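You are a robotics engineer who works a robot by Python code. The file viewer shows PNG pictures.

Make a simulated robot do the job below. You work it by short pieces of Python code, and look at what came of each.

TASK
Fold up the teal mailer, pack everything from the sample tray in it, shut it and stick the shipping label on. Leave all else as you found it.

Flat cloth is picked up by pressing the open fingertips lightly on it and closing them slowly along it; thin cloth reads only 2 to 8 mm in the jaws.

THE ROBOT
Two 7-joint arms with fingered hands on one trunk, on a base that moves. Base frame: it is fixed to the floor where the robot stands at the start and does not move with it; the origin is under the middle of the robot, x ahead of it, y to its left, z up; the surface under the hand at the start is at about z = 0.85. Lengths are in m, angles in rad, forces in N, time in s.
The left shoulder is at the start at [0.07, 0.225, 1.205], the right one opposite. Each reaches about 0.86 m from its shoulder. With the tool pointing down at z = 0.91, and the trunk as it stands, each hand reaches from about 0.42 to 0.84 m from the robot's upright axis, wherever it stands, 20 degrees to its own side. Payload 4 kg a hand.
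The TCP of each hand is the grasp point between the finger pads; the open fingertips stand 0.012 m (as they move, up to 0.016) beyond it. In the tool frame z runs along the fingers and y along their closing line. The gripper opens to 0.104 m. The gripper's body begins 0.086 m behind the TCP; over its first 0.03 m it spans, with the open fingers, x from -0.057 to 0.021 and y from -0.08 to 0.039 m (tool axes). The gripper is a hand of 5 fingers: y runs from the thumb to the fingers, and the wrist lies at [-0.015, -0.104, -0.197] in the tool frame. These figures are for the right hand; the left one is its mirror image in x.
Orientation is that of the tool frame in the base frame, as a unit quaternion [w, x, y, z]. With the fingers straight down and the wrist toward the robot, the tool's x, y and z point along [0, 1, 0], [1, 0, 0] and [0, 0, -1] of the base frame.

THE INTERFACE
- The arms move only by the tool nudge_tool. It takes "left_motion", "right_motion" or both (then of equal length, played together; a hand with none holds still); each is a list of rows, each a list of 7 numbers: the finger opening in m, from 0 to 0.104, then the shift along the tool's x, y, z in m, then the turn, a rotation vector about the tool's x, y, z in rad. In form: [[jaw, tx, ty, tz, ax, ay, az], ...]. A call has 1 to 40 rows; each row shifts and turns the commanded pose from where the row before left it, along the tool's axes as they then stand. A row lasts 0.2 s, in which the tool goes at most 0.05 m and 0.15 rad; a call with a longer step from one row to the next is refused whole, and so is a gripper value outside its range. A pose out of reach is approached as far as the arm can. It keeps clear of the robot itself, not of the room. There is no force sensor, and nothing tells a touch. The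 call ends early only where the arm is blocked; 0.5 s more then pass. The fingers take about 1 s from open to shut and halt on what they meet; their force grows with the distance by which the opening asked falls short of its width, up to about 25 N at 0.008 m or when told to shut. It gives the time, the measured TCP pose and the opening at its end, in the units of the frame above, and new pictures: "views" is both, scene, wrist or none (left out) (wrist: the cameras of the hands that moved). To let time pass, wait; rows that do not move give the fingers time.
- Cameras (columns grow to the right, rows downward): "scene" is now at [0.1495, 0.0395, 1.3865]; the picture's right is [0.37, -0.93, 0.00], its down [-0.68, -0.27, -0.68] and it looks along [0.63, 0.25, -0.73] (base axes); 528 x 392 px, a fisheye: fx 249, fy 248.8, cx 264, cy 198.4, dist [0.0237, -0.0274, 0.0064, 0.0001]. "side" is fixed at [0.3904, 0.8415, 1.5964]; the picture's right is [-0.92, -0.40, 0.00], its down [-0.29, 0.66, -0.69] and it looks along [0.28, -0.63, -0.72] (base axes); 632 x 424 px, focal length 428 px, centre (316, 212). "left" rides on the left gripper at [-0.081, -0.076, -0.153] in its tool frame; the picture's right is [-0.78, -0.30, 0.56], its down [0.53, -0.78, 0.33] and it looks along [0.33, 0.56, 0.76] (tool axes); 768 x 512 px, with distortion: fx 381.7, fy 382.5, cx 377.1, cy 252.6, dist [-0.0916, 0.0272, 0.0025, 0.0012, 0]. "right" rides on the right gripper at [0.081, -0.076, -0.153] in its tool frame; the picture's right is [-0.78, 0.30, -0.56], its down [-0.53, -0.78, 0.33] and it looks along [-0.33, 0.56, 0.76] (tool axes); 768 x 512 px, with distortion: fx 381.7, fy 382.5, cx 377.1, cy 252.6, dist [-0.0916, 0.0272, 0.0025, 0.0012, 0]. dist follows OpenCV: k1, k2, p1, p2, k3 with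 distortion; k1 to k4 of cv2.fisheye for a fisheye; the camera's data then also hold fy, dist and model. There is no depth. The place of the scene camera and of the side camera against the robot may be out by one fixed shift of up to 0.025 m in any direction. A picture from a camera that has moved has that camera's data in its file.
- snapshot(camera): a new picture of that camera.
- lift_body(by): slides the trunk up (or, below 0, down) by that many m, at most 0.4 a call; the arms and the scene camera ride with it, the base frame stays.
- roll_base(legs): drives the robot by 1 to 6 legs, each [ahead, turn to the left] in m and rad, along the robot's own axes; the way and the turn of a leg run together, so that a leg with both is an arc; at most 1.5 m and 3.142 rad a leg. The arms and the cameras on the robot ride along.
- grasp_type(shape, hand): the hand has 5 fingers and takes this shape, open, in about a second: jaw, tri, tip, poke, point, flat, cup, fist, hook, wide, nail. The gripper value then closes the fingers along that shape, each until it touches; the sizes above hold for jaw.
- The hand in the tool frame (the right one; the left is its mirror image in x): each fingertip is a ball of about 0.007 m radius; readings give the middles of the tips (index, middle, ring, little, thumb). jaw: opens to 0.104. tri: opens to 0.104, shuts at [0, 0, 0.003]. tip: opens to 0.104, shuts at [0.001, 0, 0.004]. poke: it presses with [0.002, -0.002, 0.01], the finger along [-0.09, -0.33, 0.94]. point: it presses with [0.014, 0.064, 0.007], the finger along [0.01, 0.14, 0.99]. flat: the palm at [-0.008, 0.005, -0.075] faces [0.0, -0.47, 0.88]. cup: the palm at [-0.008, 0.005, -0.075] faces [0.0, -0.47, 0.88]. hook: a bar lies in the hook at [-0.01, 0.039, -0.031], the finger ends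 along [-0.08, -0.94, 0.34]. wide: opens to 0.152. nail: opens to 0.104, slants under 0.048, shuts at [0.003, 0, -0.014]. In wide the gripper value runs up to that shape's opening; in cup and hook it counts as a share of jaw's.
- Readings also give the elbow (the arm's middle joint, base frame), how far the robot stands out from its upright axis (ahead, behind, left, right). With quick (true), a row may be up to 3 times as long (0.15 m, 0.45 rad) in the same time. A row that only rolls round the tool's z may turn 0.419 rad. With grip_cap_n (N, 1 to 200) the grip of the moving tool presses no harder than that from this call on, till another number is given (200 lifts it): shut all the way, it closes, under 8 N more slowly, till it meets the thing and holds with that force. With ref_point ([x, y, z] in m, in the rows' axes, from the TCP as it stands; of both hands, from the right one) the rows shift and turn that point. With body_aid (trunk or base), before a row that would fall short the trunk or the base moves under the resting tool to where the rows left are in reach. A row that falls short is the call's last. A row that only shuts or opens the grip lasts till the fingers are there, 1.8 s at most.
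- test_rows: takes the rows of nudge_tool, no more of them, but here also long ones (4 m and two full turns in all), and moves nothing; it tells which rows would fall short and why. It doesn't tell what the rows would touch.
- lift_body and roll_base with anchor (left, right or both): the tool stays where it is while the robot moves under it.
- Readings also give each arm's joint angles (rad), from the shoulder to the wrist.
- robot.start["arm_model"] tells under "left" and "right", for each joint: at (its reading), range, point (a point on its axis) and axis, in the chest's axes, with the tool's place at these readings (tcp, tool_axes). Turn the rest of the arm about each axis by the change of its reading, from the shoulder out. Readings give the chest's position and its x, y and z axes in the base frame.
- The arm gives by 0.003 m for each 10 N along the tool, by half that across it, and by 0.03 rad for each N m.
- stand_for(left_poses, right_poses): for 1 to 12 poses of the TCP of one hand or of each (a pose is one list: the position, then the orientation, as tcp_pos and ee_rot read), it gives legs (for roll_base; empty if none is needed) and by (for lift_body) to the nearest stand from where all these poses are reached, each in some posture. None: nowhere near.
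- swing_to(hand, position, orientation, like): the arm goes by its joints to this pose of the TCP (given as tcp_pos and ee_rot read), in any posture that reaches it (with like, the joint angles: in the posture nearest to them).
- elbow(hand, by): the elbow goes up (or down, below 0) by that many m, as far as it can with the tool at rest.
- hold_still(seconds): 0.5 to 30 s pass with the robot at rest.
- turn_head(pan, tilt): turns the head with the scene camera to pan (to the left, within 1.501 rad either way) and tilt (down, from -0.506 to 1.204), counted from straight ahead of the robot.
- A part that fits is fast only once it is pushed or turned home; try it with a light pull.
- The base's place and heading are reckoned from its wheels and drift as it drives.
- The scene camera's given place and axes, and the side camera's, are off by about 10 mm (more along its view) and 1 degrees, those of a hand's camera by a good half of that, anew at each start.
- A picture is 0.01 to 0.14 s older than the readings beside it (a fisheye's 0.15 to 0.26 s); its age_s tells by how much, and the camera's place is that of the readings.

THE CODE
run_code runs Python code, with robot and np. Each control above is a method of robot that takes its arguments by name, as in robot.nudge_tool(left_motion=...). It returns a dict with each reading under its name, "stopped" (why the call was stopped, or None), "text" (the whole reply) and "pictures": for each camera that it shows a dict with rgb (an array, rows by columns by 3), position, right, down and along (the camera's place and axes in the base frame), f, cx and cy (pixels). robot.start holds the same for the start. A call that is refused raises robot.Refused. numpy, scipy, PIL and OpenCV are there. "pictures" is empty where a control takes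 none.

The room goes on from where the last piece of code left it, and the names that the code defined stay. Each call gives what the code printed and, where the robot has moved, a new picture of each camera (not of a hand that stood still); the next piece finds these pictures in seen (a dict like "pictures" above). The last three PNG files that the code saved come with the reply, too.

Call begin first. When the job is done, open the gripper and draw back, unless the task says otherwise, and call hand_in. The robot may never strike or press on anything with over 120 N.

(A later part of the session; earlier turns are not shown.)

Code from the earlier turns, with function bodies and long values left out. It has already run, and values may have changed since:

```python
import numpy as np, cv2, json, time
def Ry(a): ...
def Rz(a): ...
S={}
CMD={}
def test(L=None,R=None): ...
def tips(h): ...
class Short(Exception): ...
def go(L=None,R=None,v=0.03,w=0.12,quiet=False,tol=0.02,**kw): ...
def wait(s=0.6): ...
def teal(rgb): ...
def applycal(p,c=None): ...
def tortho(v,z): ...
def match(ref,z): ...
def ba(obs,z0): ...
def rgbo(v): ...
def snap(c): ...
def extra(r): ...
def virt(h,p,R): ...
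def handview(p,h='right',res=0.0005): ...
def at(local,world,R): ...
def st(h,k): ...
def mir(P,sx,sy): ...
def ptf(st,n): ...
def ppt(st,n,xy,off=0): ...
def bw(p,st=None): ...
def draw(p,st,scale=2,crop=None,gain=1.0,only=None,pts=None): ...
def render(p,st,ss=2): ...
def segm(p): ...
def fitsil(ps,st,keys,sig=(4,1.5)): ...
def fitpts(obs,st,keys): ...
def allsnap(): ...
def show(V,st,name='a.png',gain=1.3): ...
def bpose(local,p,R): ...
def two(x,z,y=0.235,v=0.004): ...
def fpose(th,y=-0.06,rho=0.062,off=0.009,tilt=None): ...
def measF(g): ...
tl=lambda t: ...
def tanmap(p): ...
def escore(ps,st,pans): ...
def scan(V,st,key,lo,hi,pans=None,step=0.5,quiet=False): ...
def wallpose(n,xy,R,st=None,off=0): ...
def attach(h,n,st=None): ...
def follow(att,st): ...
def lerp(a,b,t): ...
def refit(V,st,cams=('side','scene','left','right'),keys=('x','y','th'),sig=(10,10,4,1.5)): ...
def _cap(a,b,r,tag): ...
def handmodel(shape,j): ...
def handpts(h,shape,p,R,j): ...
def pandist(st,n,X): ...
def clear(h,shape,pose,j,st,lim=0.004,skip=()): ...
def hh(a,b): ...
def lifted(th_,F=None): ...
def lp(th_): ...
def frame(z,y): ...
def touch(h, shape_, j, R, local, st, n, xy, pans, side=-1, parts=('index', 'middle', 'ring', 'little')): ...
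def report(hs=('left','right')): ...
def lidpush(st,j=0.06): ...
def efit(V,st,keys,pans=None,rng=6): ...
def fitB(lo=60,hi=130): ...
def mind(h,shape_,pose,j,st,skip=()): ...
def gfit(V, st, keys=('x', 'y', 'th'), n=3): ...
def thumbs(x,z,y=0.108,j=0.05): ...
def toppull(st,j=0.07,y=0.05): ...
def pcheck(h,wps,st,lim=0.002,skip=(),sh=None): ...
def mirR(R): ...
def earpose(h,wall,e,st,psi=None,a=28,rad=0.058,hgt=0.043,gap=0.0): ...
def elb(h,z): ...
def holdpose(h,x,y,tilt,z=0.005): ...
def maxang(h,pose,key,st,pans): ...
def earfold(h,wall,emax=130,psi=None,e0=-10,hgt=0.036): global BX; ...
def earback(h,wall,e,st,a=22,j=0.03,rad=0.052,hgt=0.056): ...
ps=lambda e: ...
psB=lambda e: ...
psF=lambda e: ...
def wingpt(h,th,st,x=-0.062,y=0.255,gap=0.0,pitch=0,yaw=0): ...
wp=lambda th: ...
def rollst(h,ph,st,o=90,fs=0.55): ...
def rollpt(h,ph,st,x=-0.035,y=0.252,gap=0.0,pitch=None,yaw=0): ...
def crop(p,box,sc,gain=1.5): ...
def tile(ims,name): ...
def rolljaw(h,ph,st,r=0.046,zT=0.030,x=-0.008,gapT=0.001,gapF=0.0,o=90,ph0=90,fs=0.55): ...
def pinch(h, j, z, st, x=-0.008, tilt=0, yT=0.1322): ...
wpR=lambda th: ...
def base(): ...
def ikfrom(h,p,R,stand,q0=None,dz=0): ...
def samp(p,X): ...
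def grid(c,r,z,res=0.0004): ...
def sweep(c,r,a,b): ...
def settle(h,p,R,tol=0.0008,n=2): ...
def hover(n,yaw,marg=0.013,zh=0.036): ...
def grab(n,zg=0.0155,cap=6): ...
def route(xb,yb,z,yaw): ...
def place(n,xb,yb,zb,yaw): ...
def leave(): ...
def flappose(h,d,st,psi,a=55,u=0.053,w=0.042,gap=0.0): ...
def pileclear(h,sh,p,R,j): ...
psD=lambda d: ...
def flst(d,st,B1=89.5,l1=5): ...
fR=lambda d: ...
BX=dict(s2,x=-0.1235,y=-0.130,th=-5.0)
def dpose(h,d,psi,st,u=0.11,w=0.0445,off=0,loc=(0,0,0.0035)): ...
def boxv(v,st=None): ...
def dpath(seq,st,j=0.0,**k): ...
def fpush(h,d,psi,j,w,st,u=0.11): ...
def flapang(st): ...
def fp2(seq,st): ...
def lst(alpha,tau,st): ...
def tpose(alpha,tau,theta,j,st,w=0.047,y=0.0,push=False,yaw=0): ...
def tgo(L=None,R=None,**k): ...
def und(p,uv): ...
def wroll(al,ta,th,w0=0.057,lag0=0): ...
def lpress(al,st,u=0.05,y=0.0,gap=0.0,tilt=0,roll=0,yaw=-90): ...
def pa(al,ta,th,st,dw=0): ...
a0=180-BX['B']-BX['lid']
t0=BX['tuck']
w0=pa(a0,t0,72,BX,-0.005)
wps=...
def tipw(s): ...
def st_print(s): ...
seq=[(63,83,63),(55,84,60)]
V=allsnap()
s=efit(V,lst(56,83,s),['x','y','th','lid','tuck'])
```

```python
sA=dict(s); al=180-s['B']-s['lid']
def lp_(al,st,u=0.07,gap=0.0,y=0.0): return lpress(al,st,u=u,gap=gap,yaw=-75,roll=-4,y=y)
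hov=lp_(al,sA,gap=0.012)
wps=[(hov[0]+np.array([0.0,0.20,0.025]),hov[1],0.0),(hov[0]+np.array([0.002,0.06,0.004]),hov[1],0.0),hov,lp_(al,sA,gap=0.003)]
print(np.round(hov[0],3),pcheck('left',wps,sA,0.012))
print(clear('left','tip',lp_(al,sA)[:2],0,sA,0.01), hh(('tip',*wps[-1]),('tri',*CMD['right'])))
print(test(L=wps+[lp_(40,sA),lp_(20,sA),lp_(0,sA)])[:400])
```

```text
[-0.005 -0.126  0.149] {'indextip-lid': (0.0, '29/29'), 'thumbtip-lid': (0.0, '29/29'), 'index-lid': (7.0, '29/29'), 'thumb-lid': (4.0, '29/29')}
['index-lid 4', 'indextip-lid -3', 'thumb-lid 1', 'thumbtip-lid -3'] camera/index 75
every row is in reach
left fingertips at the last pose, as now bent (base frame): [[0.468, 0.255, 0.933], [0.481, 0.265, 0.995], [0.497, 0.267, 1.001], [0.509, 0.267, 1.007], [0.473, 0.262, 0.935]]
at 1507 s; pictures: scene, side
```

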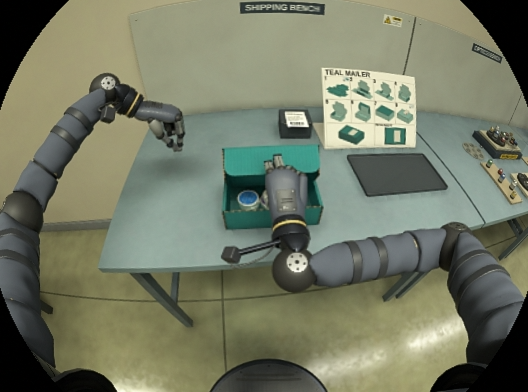

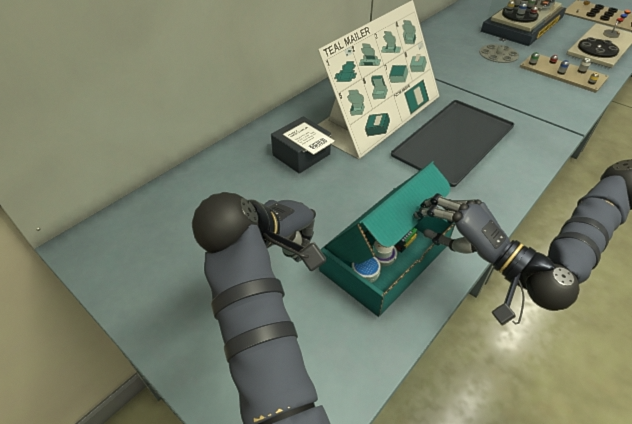

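```python
def lp_(al,st,u=0.07,gap=0.0,y=0.0): return lpress(al,st,u=u,gap=gap,yaw=-83,roll=-5,y=y)
hov=lp_(al,sA,gap=0.014)
wps=[(hov[0]+np.array([0.0,0.19,0.025]),hov[1],0.0),(hov[0]+np.array([0.002,0.05,0.004]),hov[1],0.0)]
print(clear('left','tip',lp_(al,sA)[:2],0,sA,0.01))
rw=tpose(57,88,60,0.03,sA,w=0.054,push=True,y=-0.001); print(np.round(rw[0]-CMD['right'][0],4))
if tgo(L=wps+[hov],R=[rw,rw,rw],v=0.035):
    V=allsnap(); s=efit(V,dict(s,tuck=88),['x','y','th','lid','tuck']); st_print(s); show(V,s,'a.png')
```

```text
['index-lid 2', 'indextip-lid -3', 'thumb-lid 3', 'thumbtip-lid -2']
[-0.0011 -0.0006 -0.0027]
left pos [-0.0043 -0.1282  0.1508] err mm [-0.6 -1.9  0.7] deg [-0.2  0.  -0.2] open 0.0001 elbow [-0.26  0.16  0.3 ] q [1.386, 0.19, -1.145, 0.806, -1.414, 1.232, 2.255]
right pos [-0.1351 -0.1258  0.1672] err mm [-1.7  1.2  0.7] deg [-0.1  0.1 -0. ] open 0.0303 elbow [-0.37 -0.45  0.19] q [1.03, 0.436, -1.648, 2.073, -0.698, -1.592, 1.59]
{'x': -0.0633, 'y': -0.1257, 'th': 0.7114, 'tuck': 90.229} alpha 59.8 tip (np.float64(0.0622), np.float64(-0.0005), np.float64(-0.0073))
at 1510 s; pictures: scene, left, side, a.png
```

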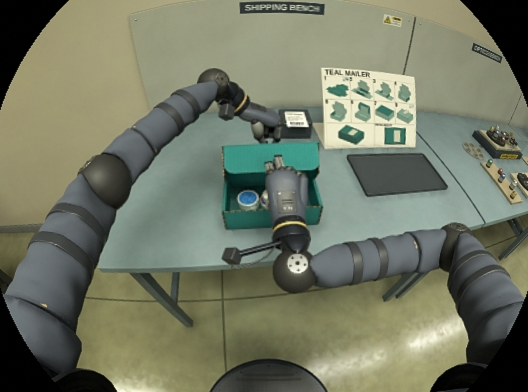

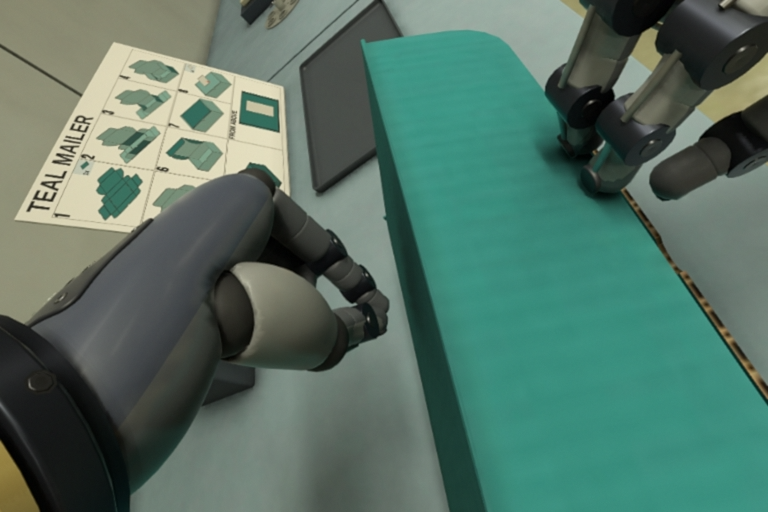

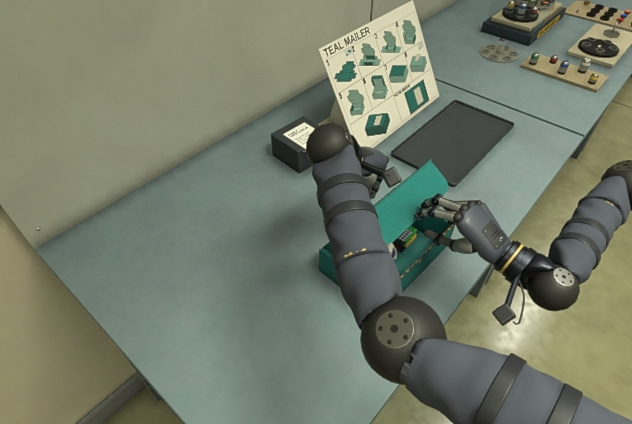

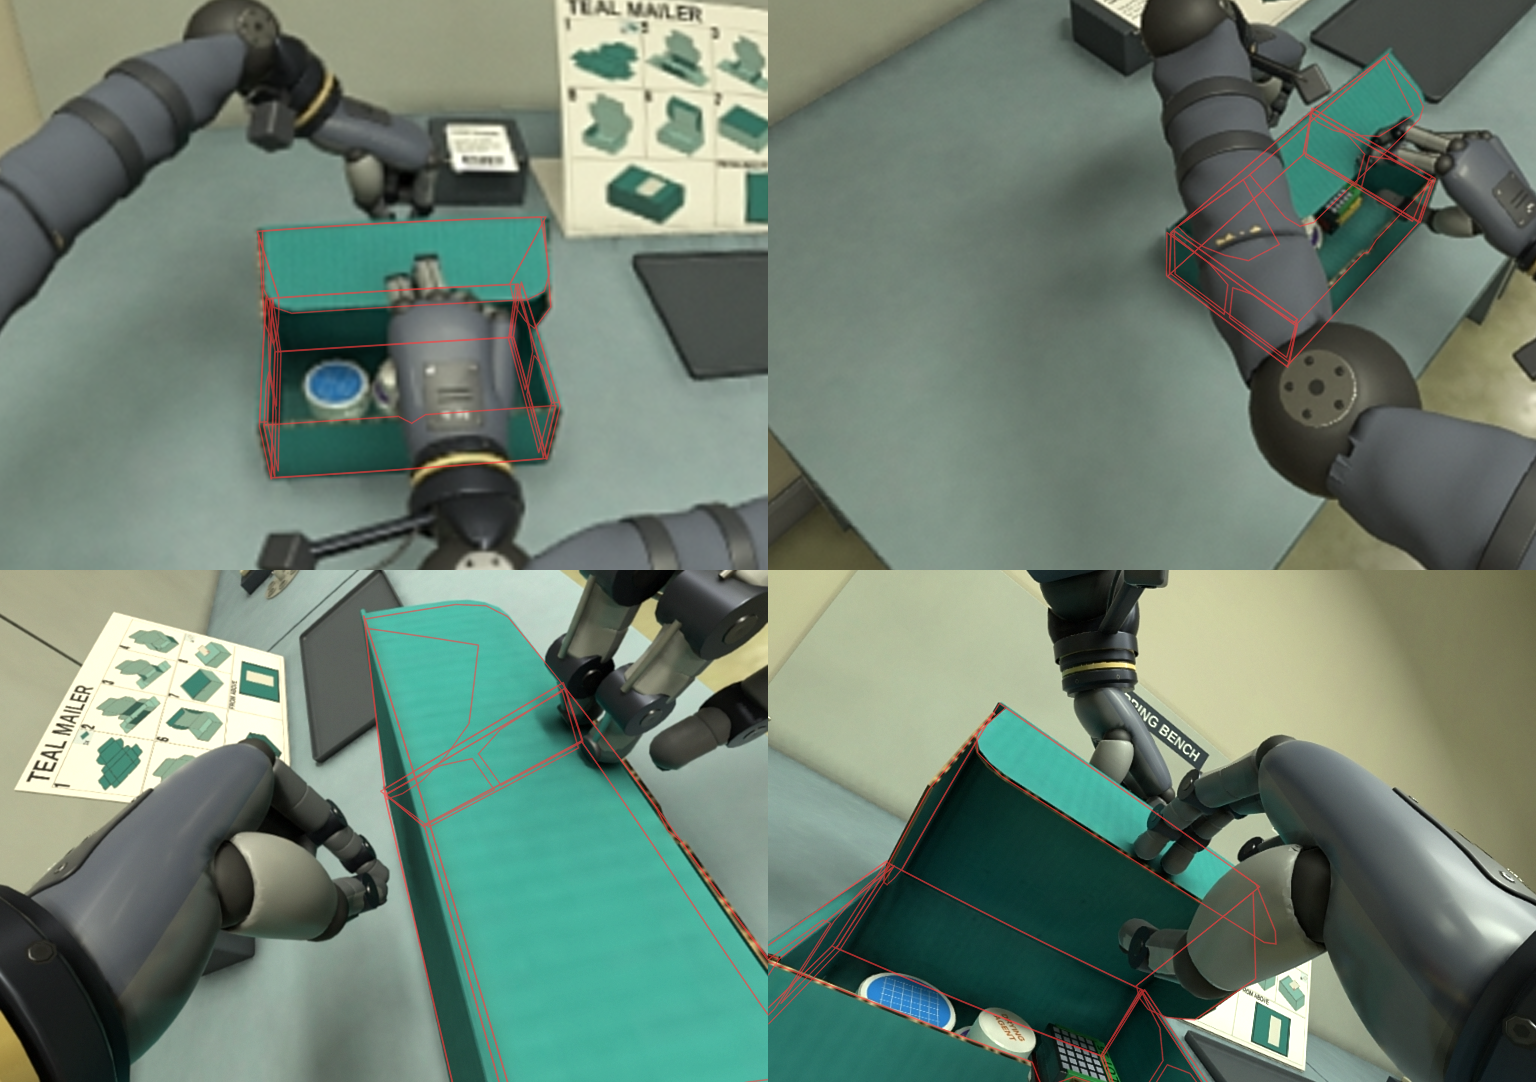

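```python
sB=dict(s,th=0.2,y=-0.126)
def rp_(al,ta,w,st,th=60): return tpose(al,ta,th,0.03,st,w=w,push=True,y=-0.001)
go(L=[lp_(58,sB,gap=0.0)],v=0.008,quiet=True)
L=[lp_(53,sB),lp_(48,sB),lp_(44,sB)]; R=[rp_(54,89,0.053,sB),rp_(49,88,0.050,sB),rp_(45,88,0.048,sB)]
go(L=L,R=R,v=0.004); wait(0.5)
V=allsnap(); s=efit(V,lst(46,88,s),['x','y','th','lid','tuck']); st_print(s); show(V,s,'a.png')
```

```text
left pos [-0.0281 -0.1276  0.1349] err mm [ 2.1 -1.9  1.2] deg [-0.3 -0.2  0.1] open 0.0001 elbow [-0.27  0.19  0.28] q [1.325, 0.279, -1.168, 1.011, -1.447, 1.171, 2.361]
right pos [-0.1492 -0.1267  0.1415] err mm [-0.3  0.6  1.2] deg [-0.  -0.2  0.2] open 0.03 elbow [-0.38 -0.45  0.18] q [0.983, 0.442, -1.703, 2.063, -0.775, -1.607, 1.634]
{'x': -0.0636, 'y': -0.1256, 'th': -0.3568, 'tuck': 91.9744} alpha 46.7 tip (np.float64(0.0512), np.float64(-0.0016), np.float64(-0.0096))
at 1513 s; pictures: scene, right, left, side, a.png
```

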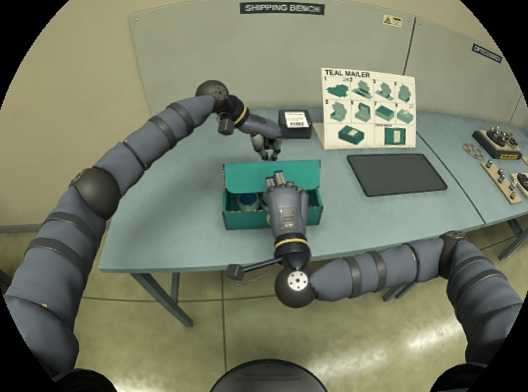

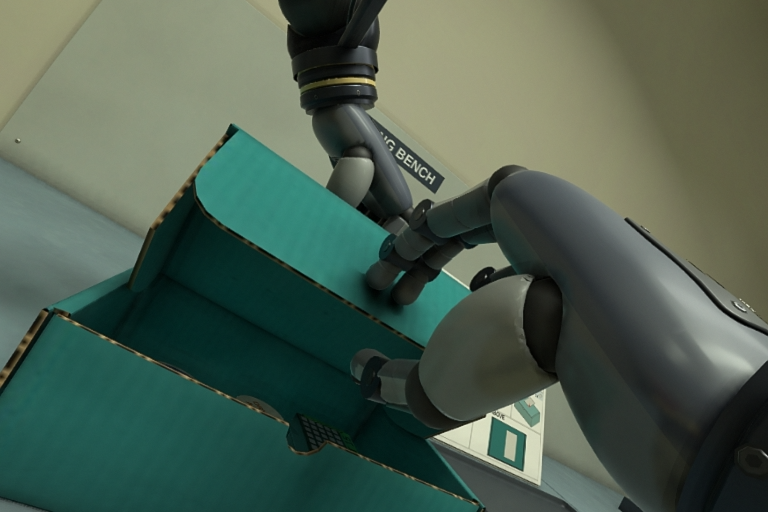

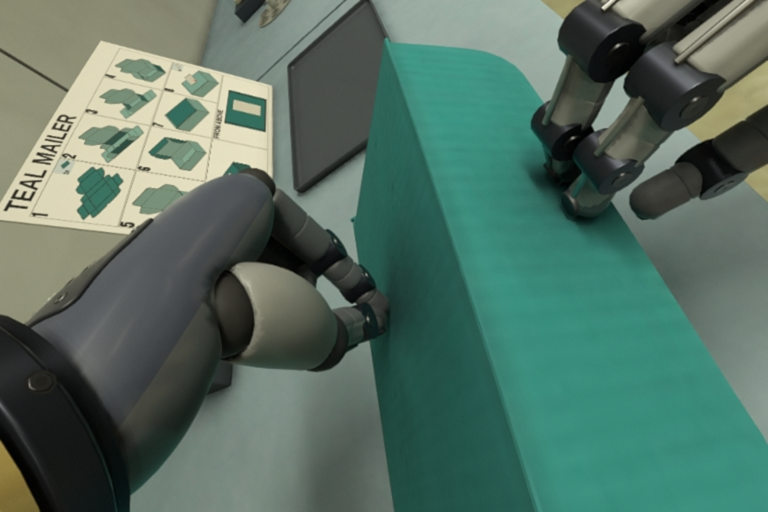

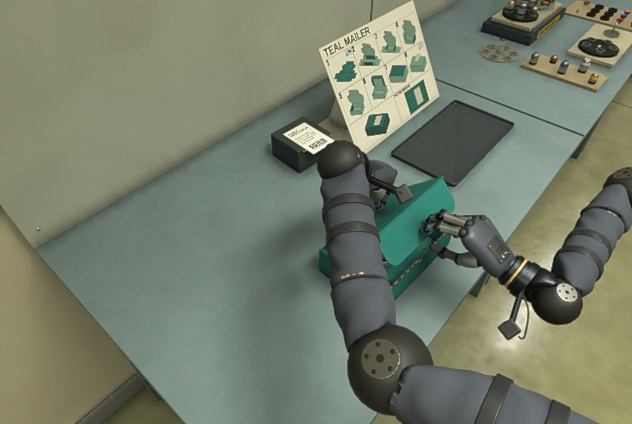

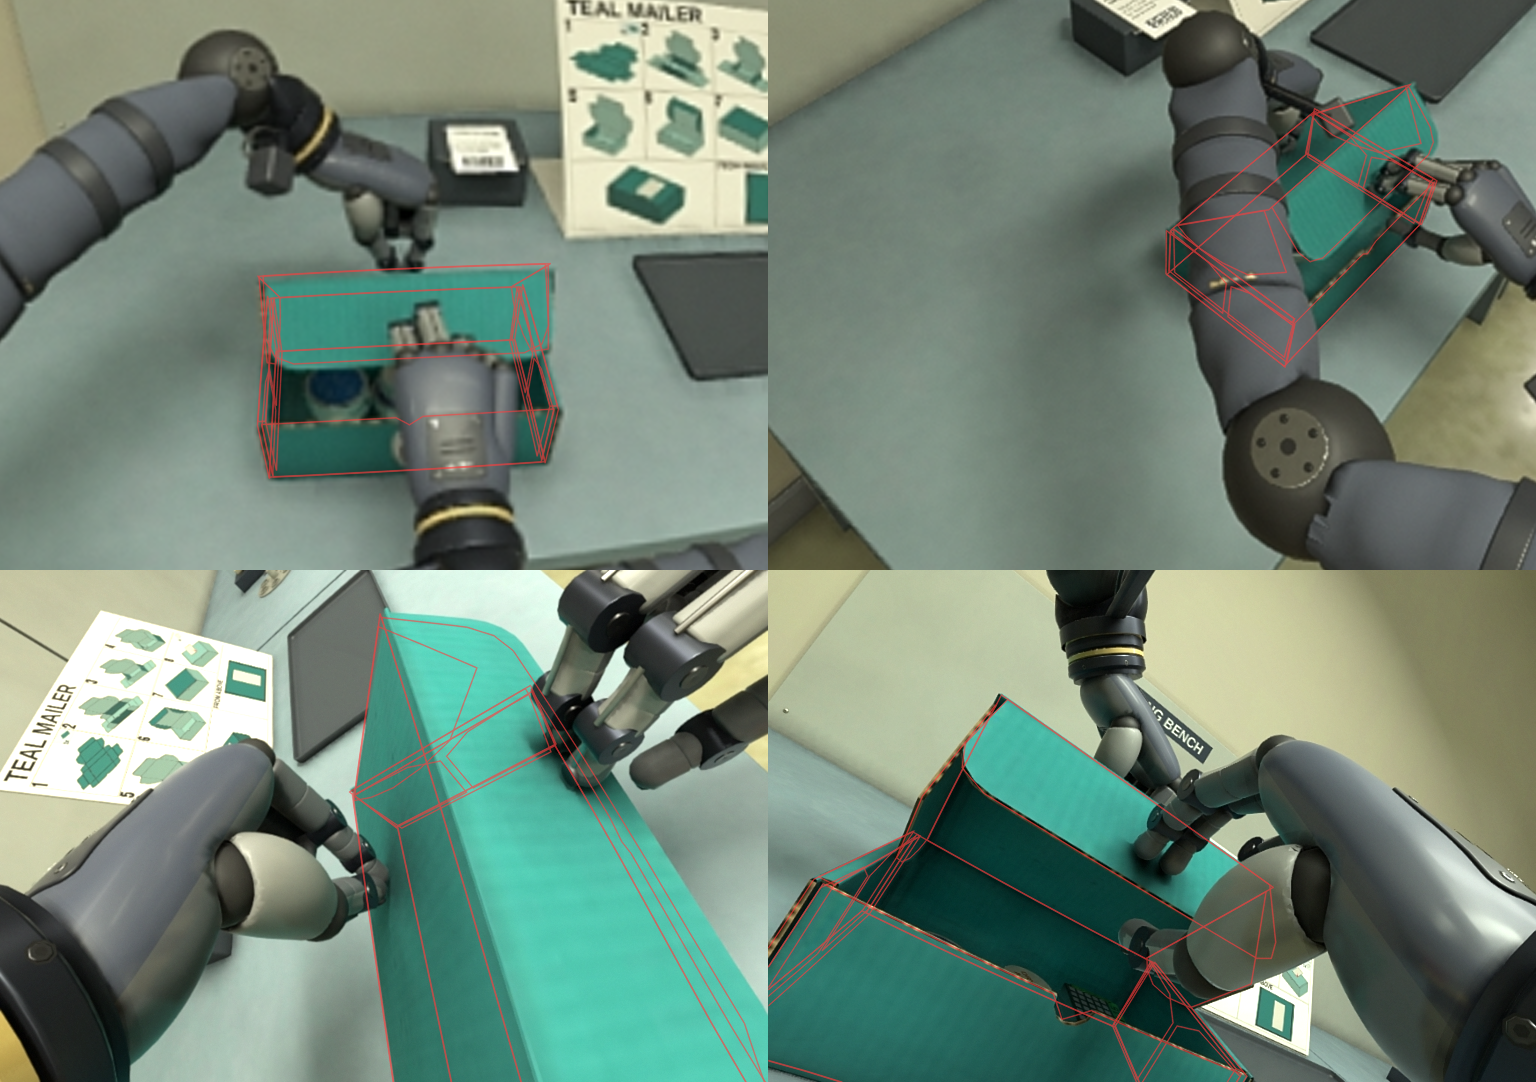

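```python
sC=dict(sB,th=0.0)
L=[lp_(39,sC),lp_(34,sC),lp_(29,sC)]; R=[rp_(41,90,0.047,sC),rp_(36,92,0.046,sC),rp_(31,95,0.045,sC)]
print(pcheck('right',R,lst(31,95,sC),0.008,skip=('tuck',)))
go(L=L,R=R,v=0.004); wait(0.5)
V=allsnap(); s=efit(V,dict(lst(31,95,s),F=88),['x','y','th','lid','tuck','F']); st_print(s); print(s['F']); show(V,s,'a.png')
def tipgap(s):
    T=ppt(s,'tuck',(0.373,0),-0.0015); Wl=ppt(s,'F',(-0.1518,0.05),0.0015)
    d=Rz(-s['th'])@(T-Wl); return 'tip inside by %.1f mm, above rim by %.1f mm'%(d[0]*1000,d[2]*1000)
print(tipgap(s))
```

```text
{}
left pos [-0.042  -0.1266  0.1213] err mm [ 0.9 -0.8  1. ] deg [-0.3 -0.2  0.1] open 0.0001 elbow [-0.27  0.2   0.27] q [1.293, 0.312, -1.178, 1.089, -1.464, 1.143, 2.398]
right pos [-0.1602 -0.1251  0.1017] err mm [-2.   1.9  0.9] deg [ 0.  -0.3  0.2] open 0.0301 elbow [-0.39 -0.45  0.16] q [0.922, 0.426, -1.758, 1.997, -0.853, -1.62, 1.696]
{'x': -0.0655, 'y': -0.1252, 'th': -0.0177, 'tuck': 97.4513} alpha 29.9 tip (np.float64(0.0405), np.float64(0.0002), np.float64(-0.0099))
87.0092
tip inside by -1.9 mm, above rim by 15.4 mm
at 1516 s; pictures: scene, right, left, side, a.png
```

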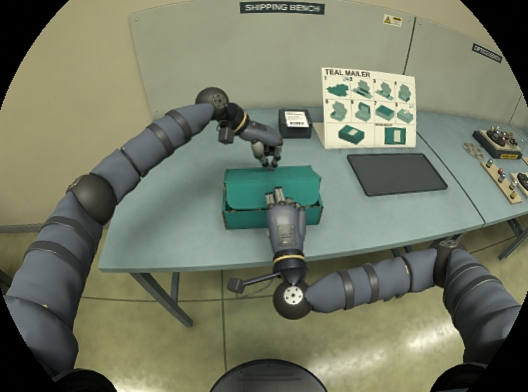

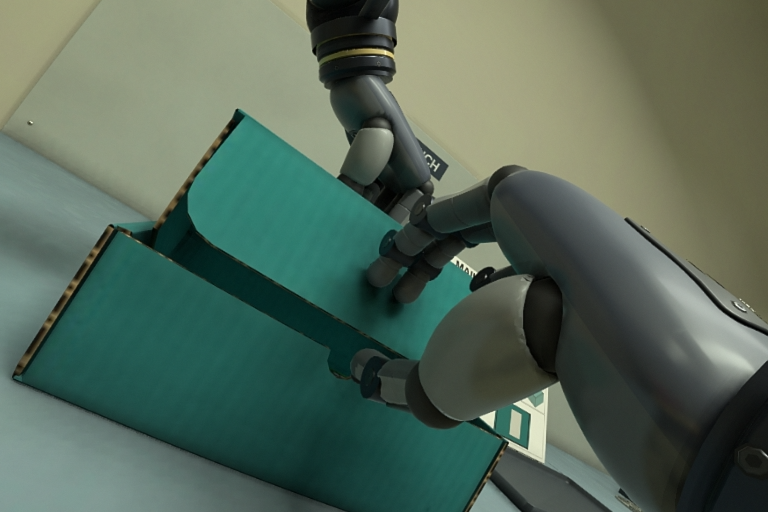

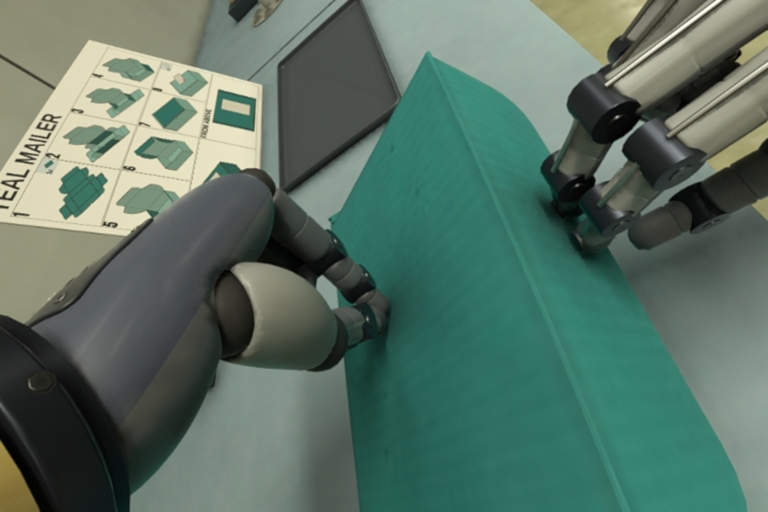

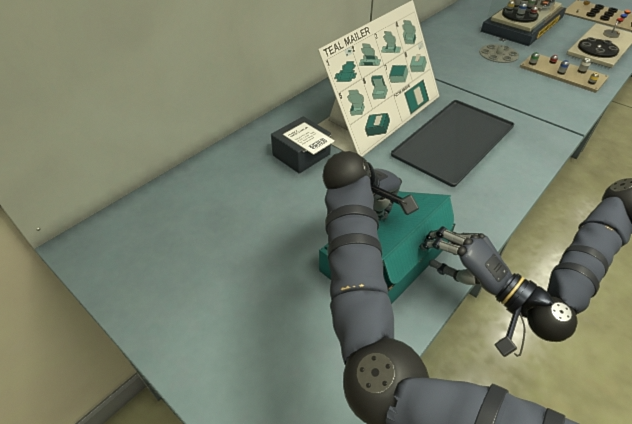

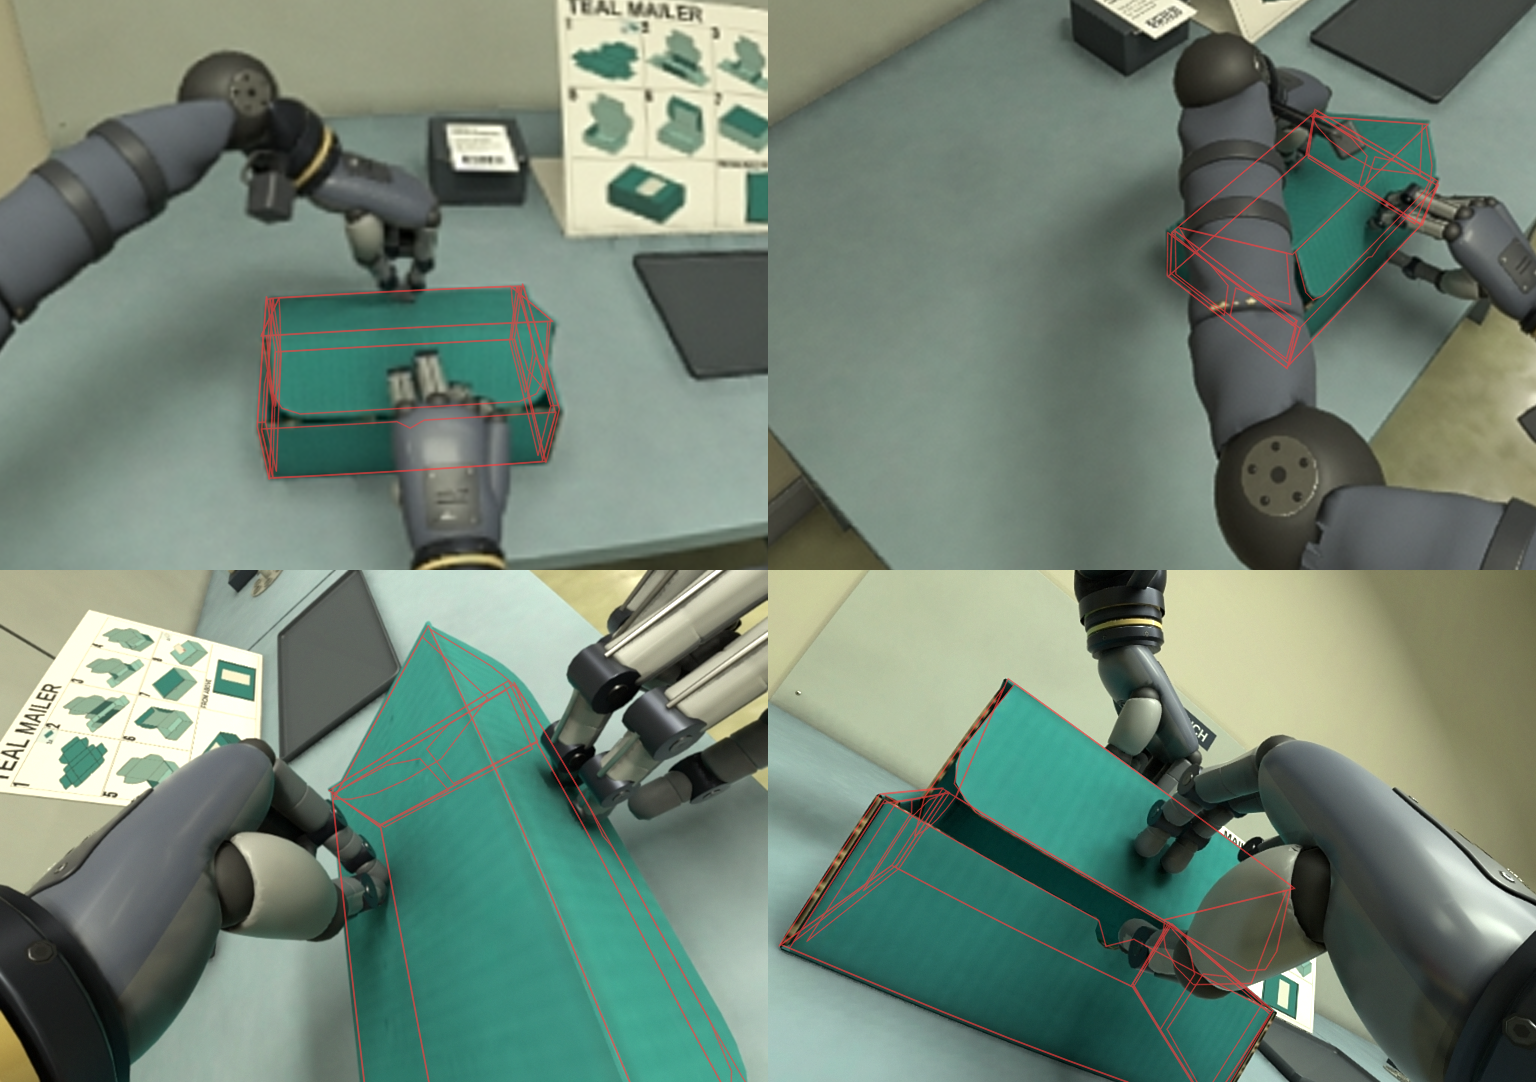

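```python
L=[lp_(27.5,sC),lp_(25.5,sC)]; R=[rp_(29,101,0.044,sC),rp_(27,104,0.044,sC)]
go(L=L,R=R,v=0.003); wait(0.5)
V=allsnap(); s=efit(V,dict(lst(26.5,104,s)),['x','y','th','lid','tuck','F']); st_print(s); print(s['F'],tipgap(s)); show(V,s,'a.png')
tile([crop(V['right'],(60,130,520,420),2.4),crop(V['scene'],(215,165,335,240),6)],'b.png')
```

```text
left pos [-0.0443 -0.1253  0.1179] err mm [1.  0.5 1.1] deg [-0.2 -0.1  0.1] open 0.0001 elbow [-0.27  0.2   0.27] q [1.286, 0.318, -1.182, 1.1, -1.466, 1.138, 2.4]
right pos [-0.1565 -0.1245  0.0893] err mm [-2.3  2.5  1.9] deg [ 0.  -0.3 -0.1] open 0.0315 elbow [-0.39 -0.44  0.16] q [0.904, 0.421, -1.763, 1.953, -0.873, -1.602, 1.728]
{'x': -0.0637, 'y': -0.1263, 'th': -0.8005, 'tuck': 100.7223} alpha 25.4 tip (np.float64(0.0378), np.float64(0.001), np.float64(-0.0077))
91.3395 tip inside by -4.5 mm, above rim by 1.5 mm
at 1519 s; pictures: scene, right, left, side, a.png, b.png
```

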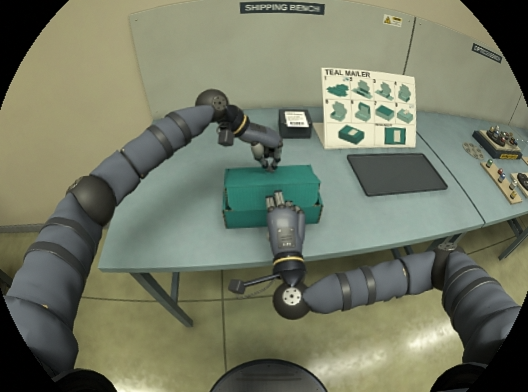

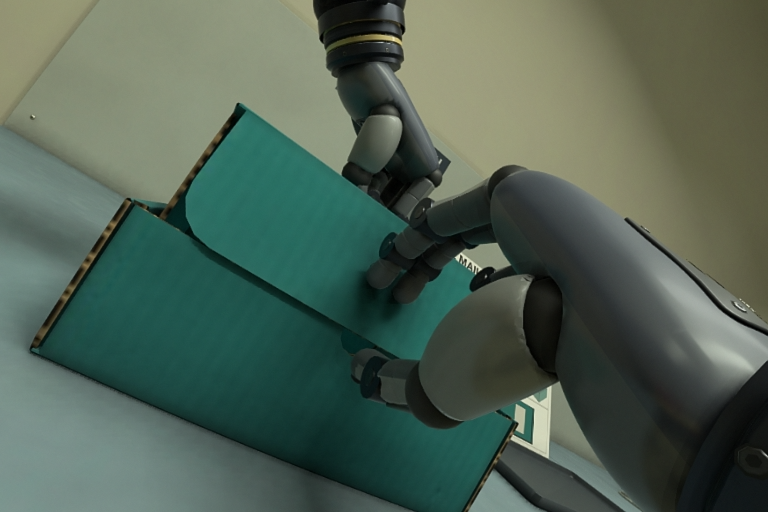

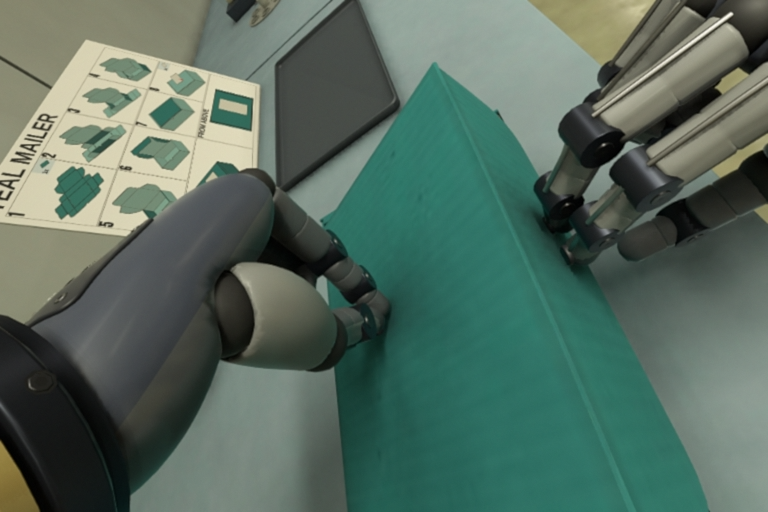

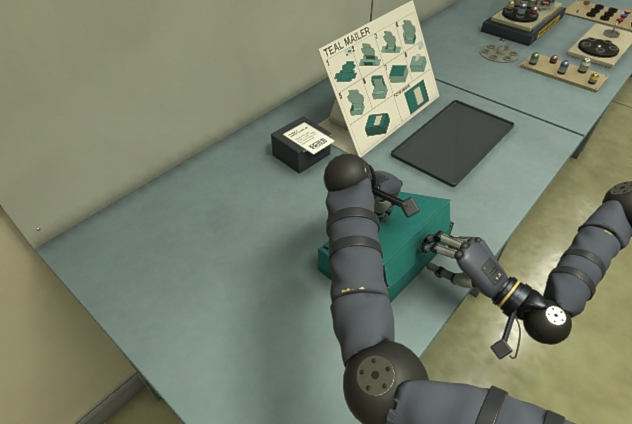

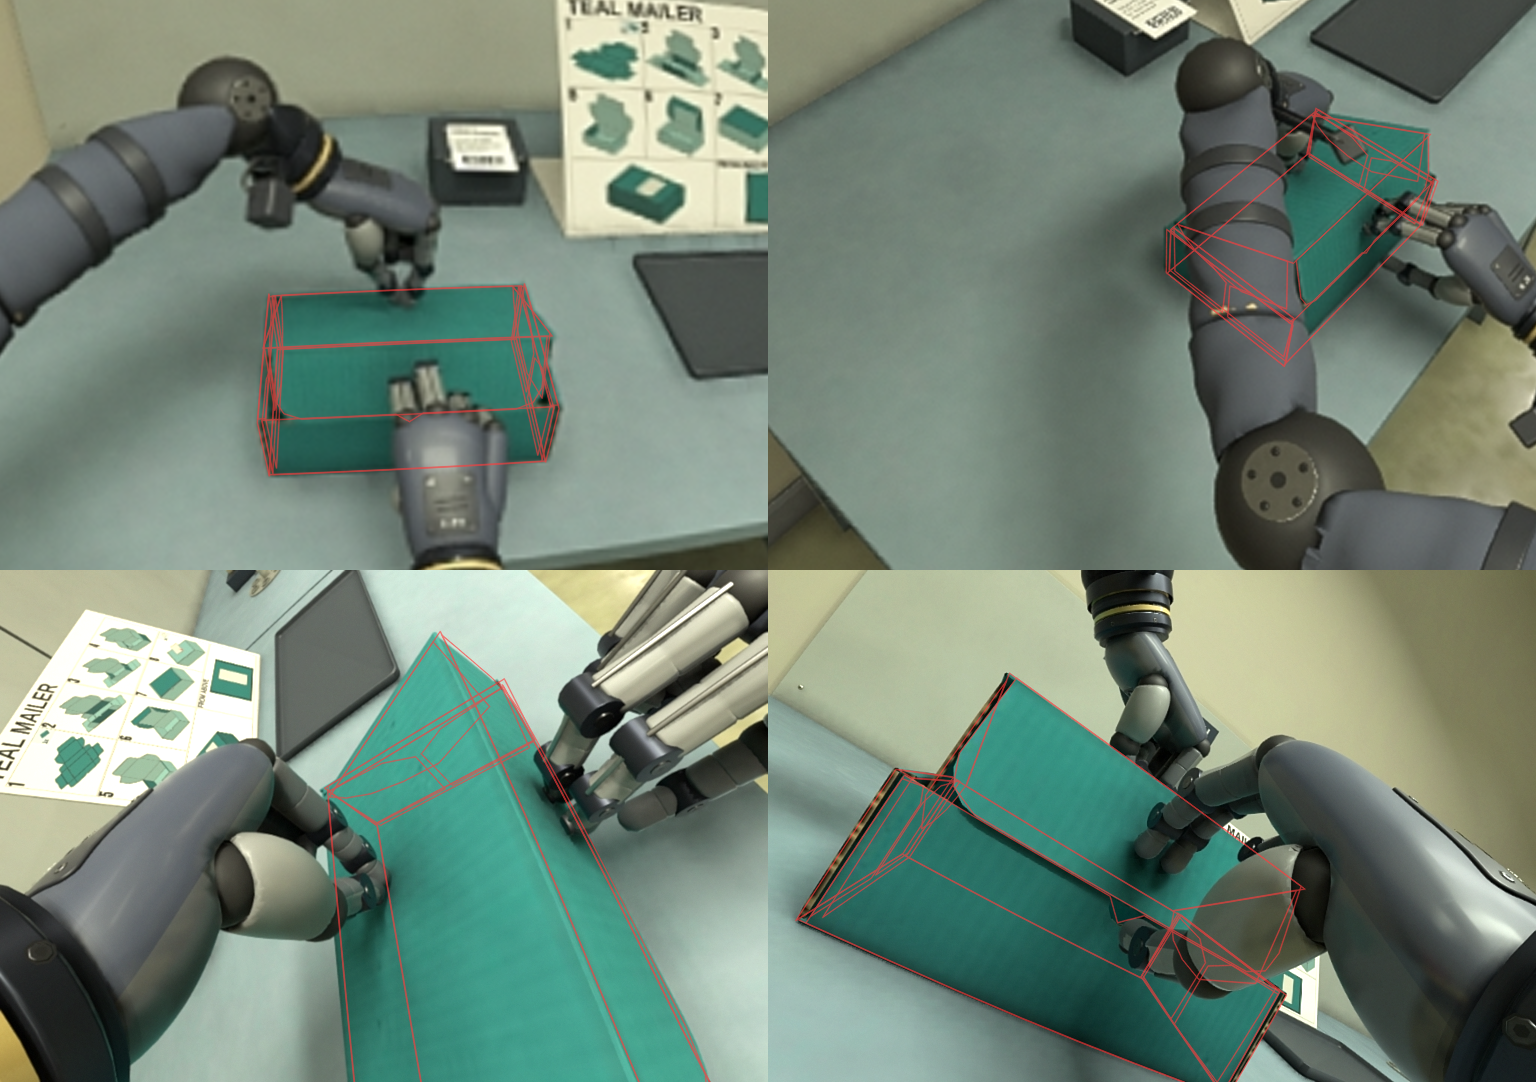

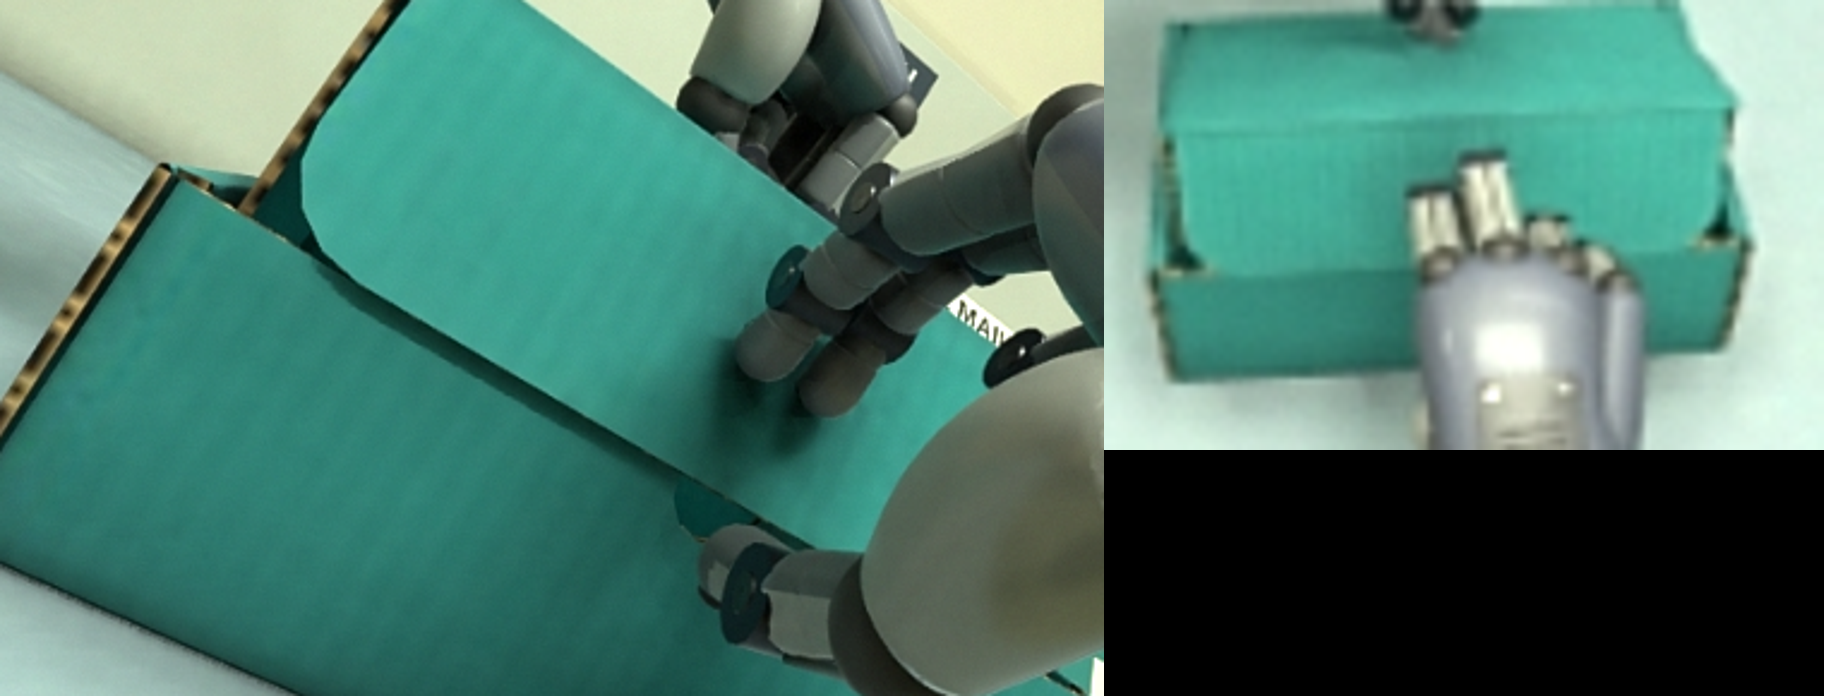

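```python
go(L=[lp_(28.5,sC)],R=[rp_(30,103,0.044,sC)],v=0.003,quiet=True); wait(0.5)
go(R=[rp_(30,109,0.045,sC)],v=0.002); wait(0.5)
V=allsnap(); s=efit(V,dict(lst(28.5,105,s),F=87),['x','y','th','lid','tuck','F']); st_print(s); print(s['F'],tipgap(s)); show(V,s,'a.png')
tile([crop(V['right'],(60,130,520,420),2.4),crop(V['scene'],(215,165,335,240),6)],'b.png')
```

```text
right pos [-0.15   -0.1254  0.0948] err mm [-0.9  1.6  1.9] deg [ 0.  -0.3  0.2] open 0.0302 elbow [-0.39 -0.45  0.16] q [0.923, 0.421, -1.761, 1.948, -0.852, -1.595, 1.731]
{'x': -0.0629, 'y': -0.127, 'th': -1.4049, 'tuck': 104.8366} alpha 27.2 tip (np.float64(0.0371), np.float64(0.0006), np.float64(-0.0062))
93.6099 tip inside by -2.6 mm, above rim by 5.4 mm
at 1522 s; pictures: scene, right, left, side, a.png, b.png
```

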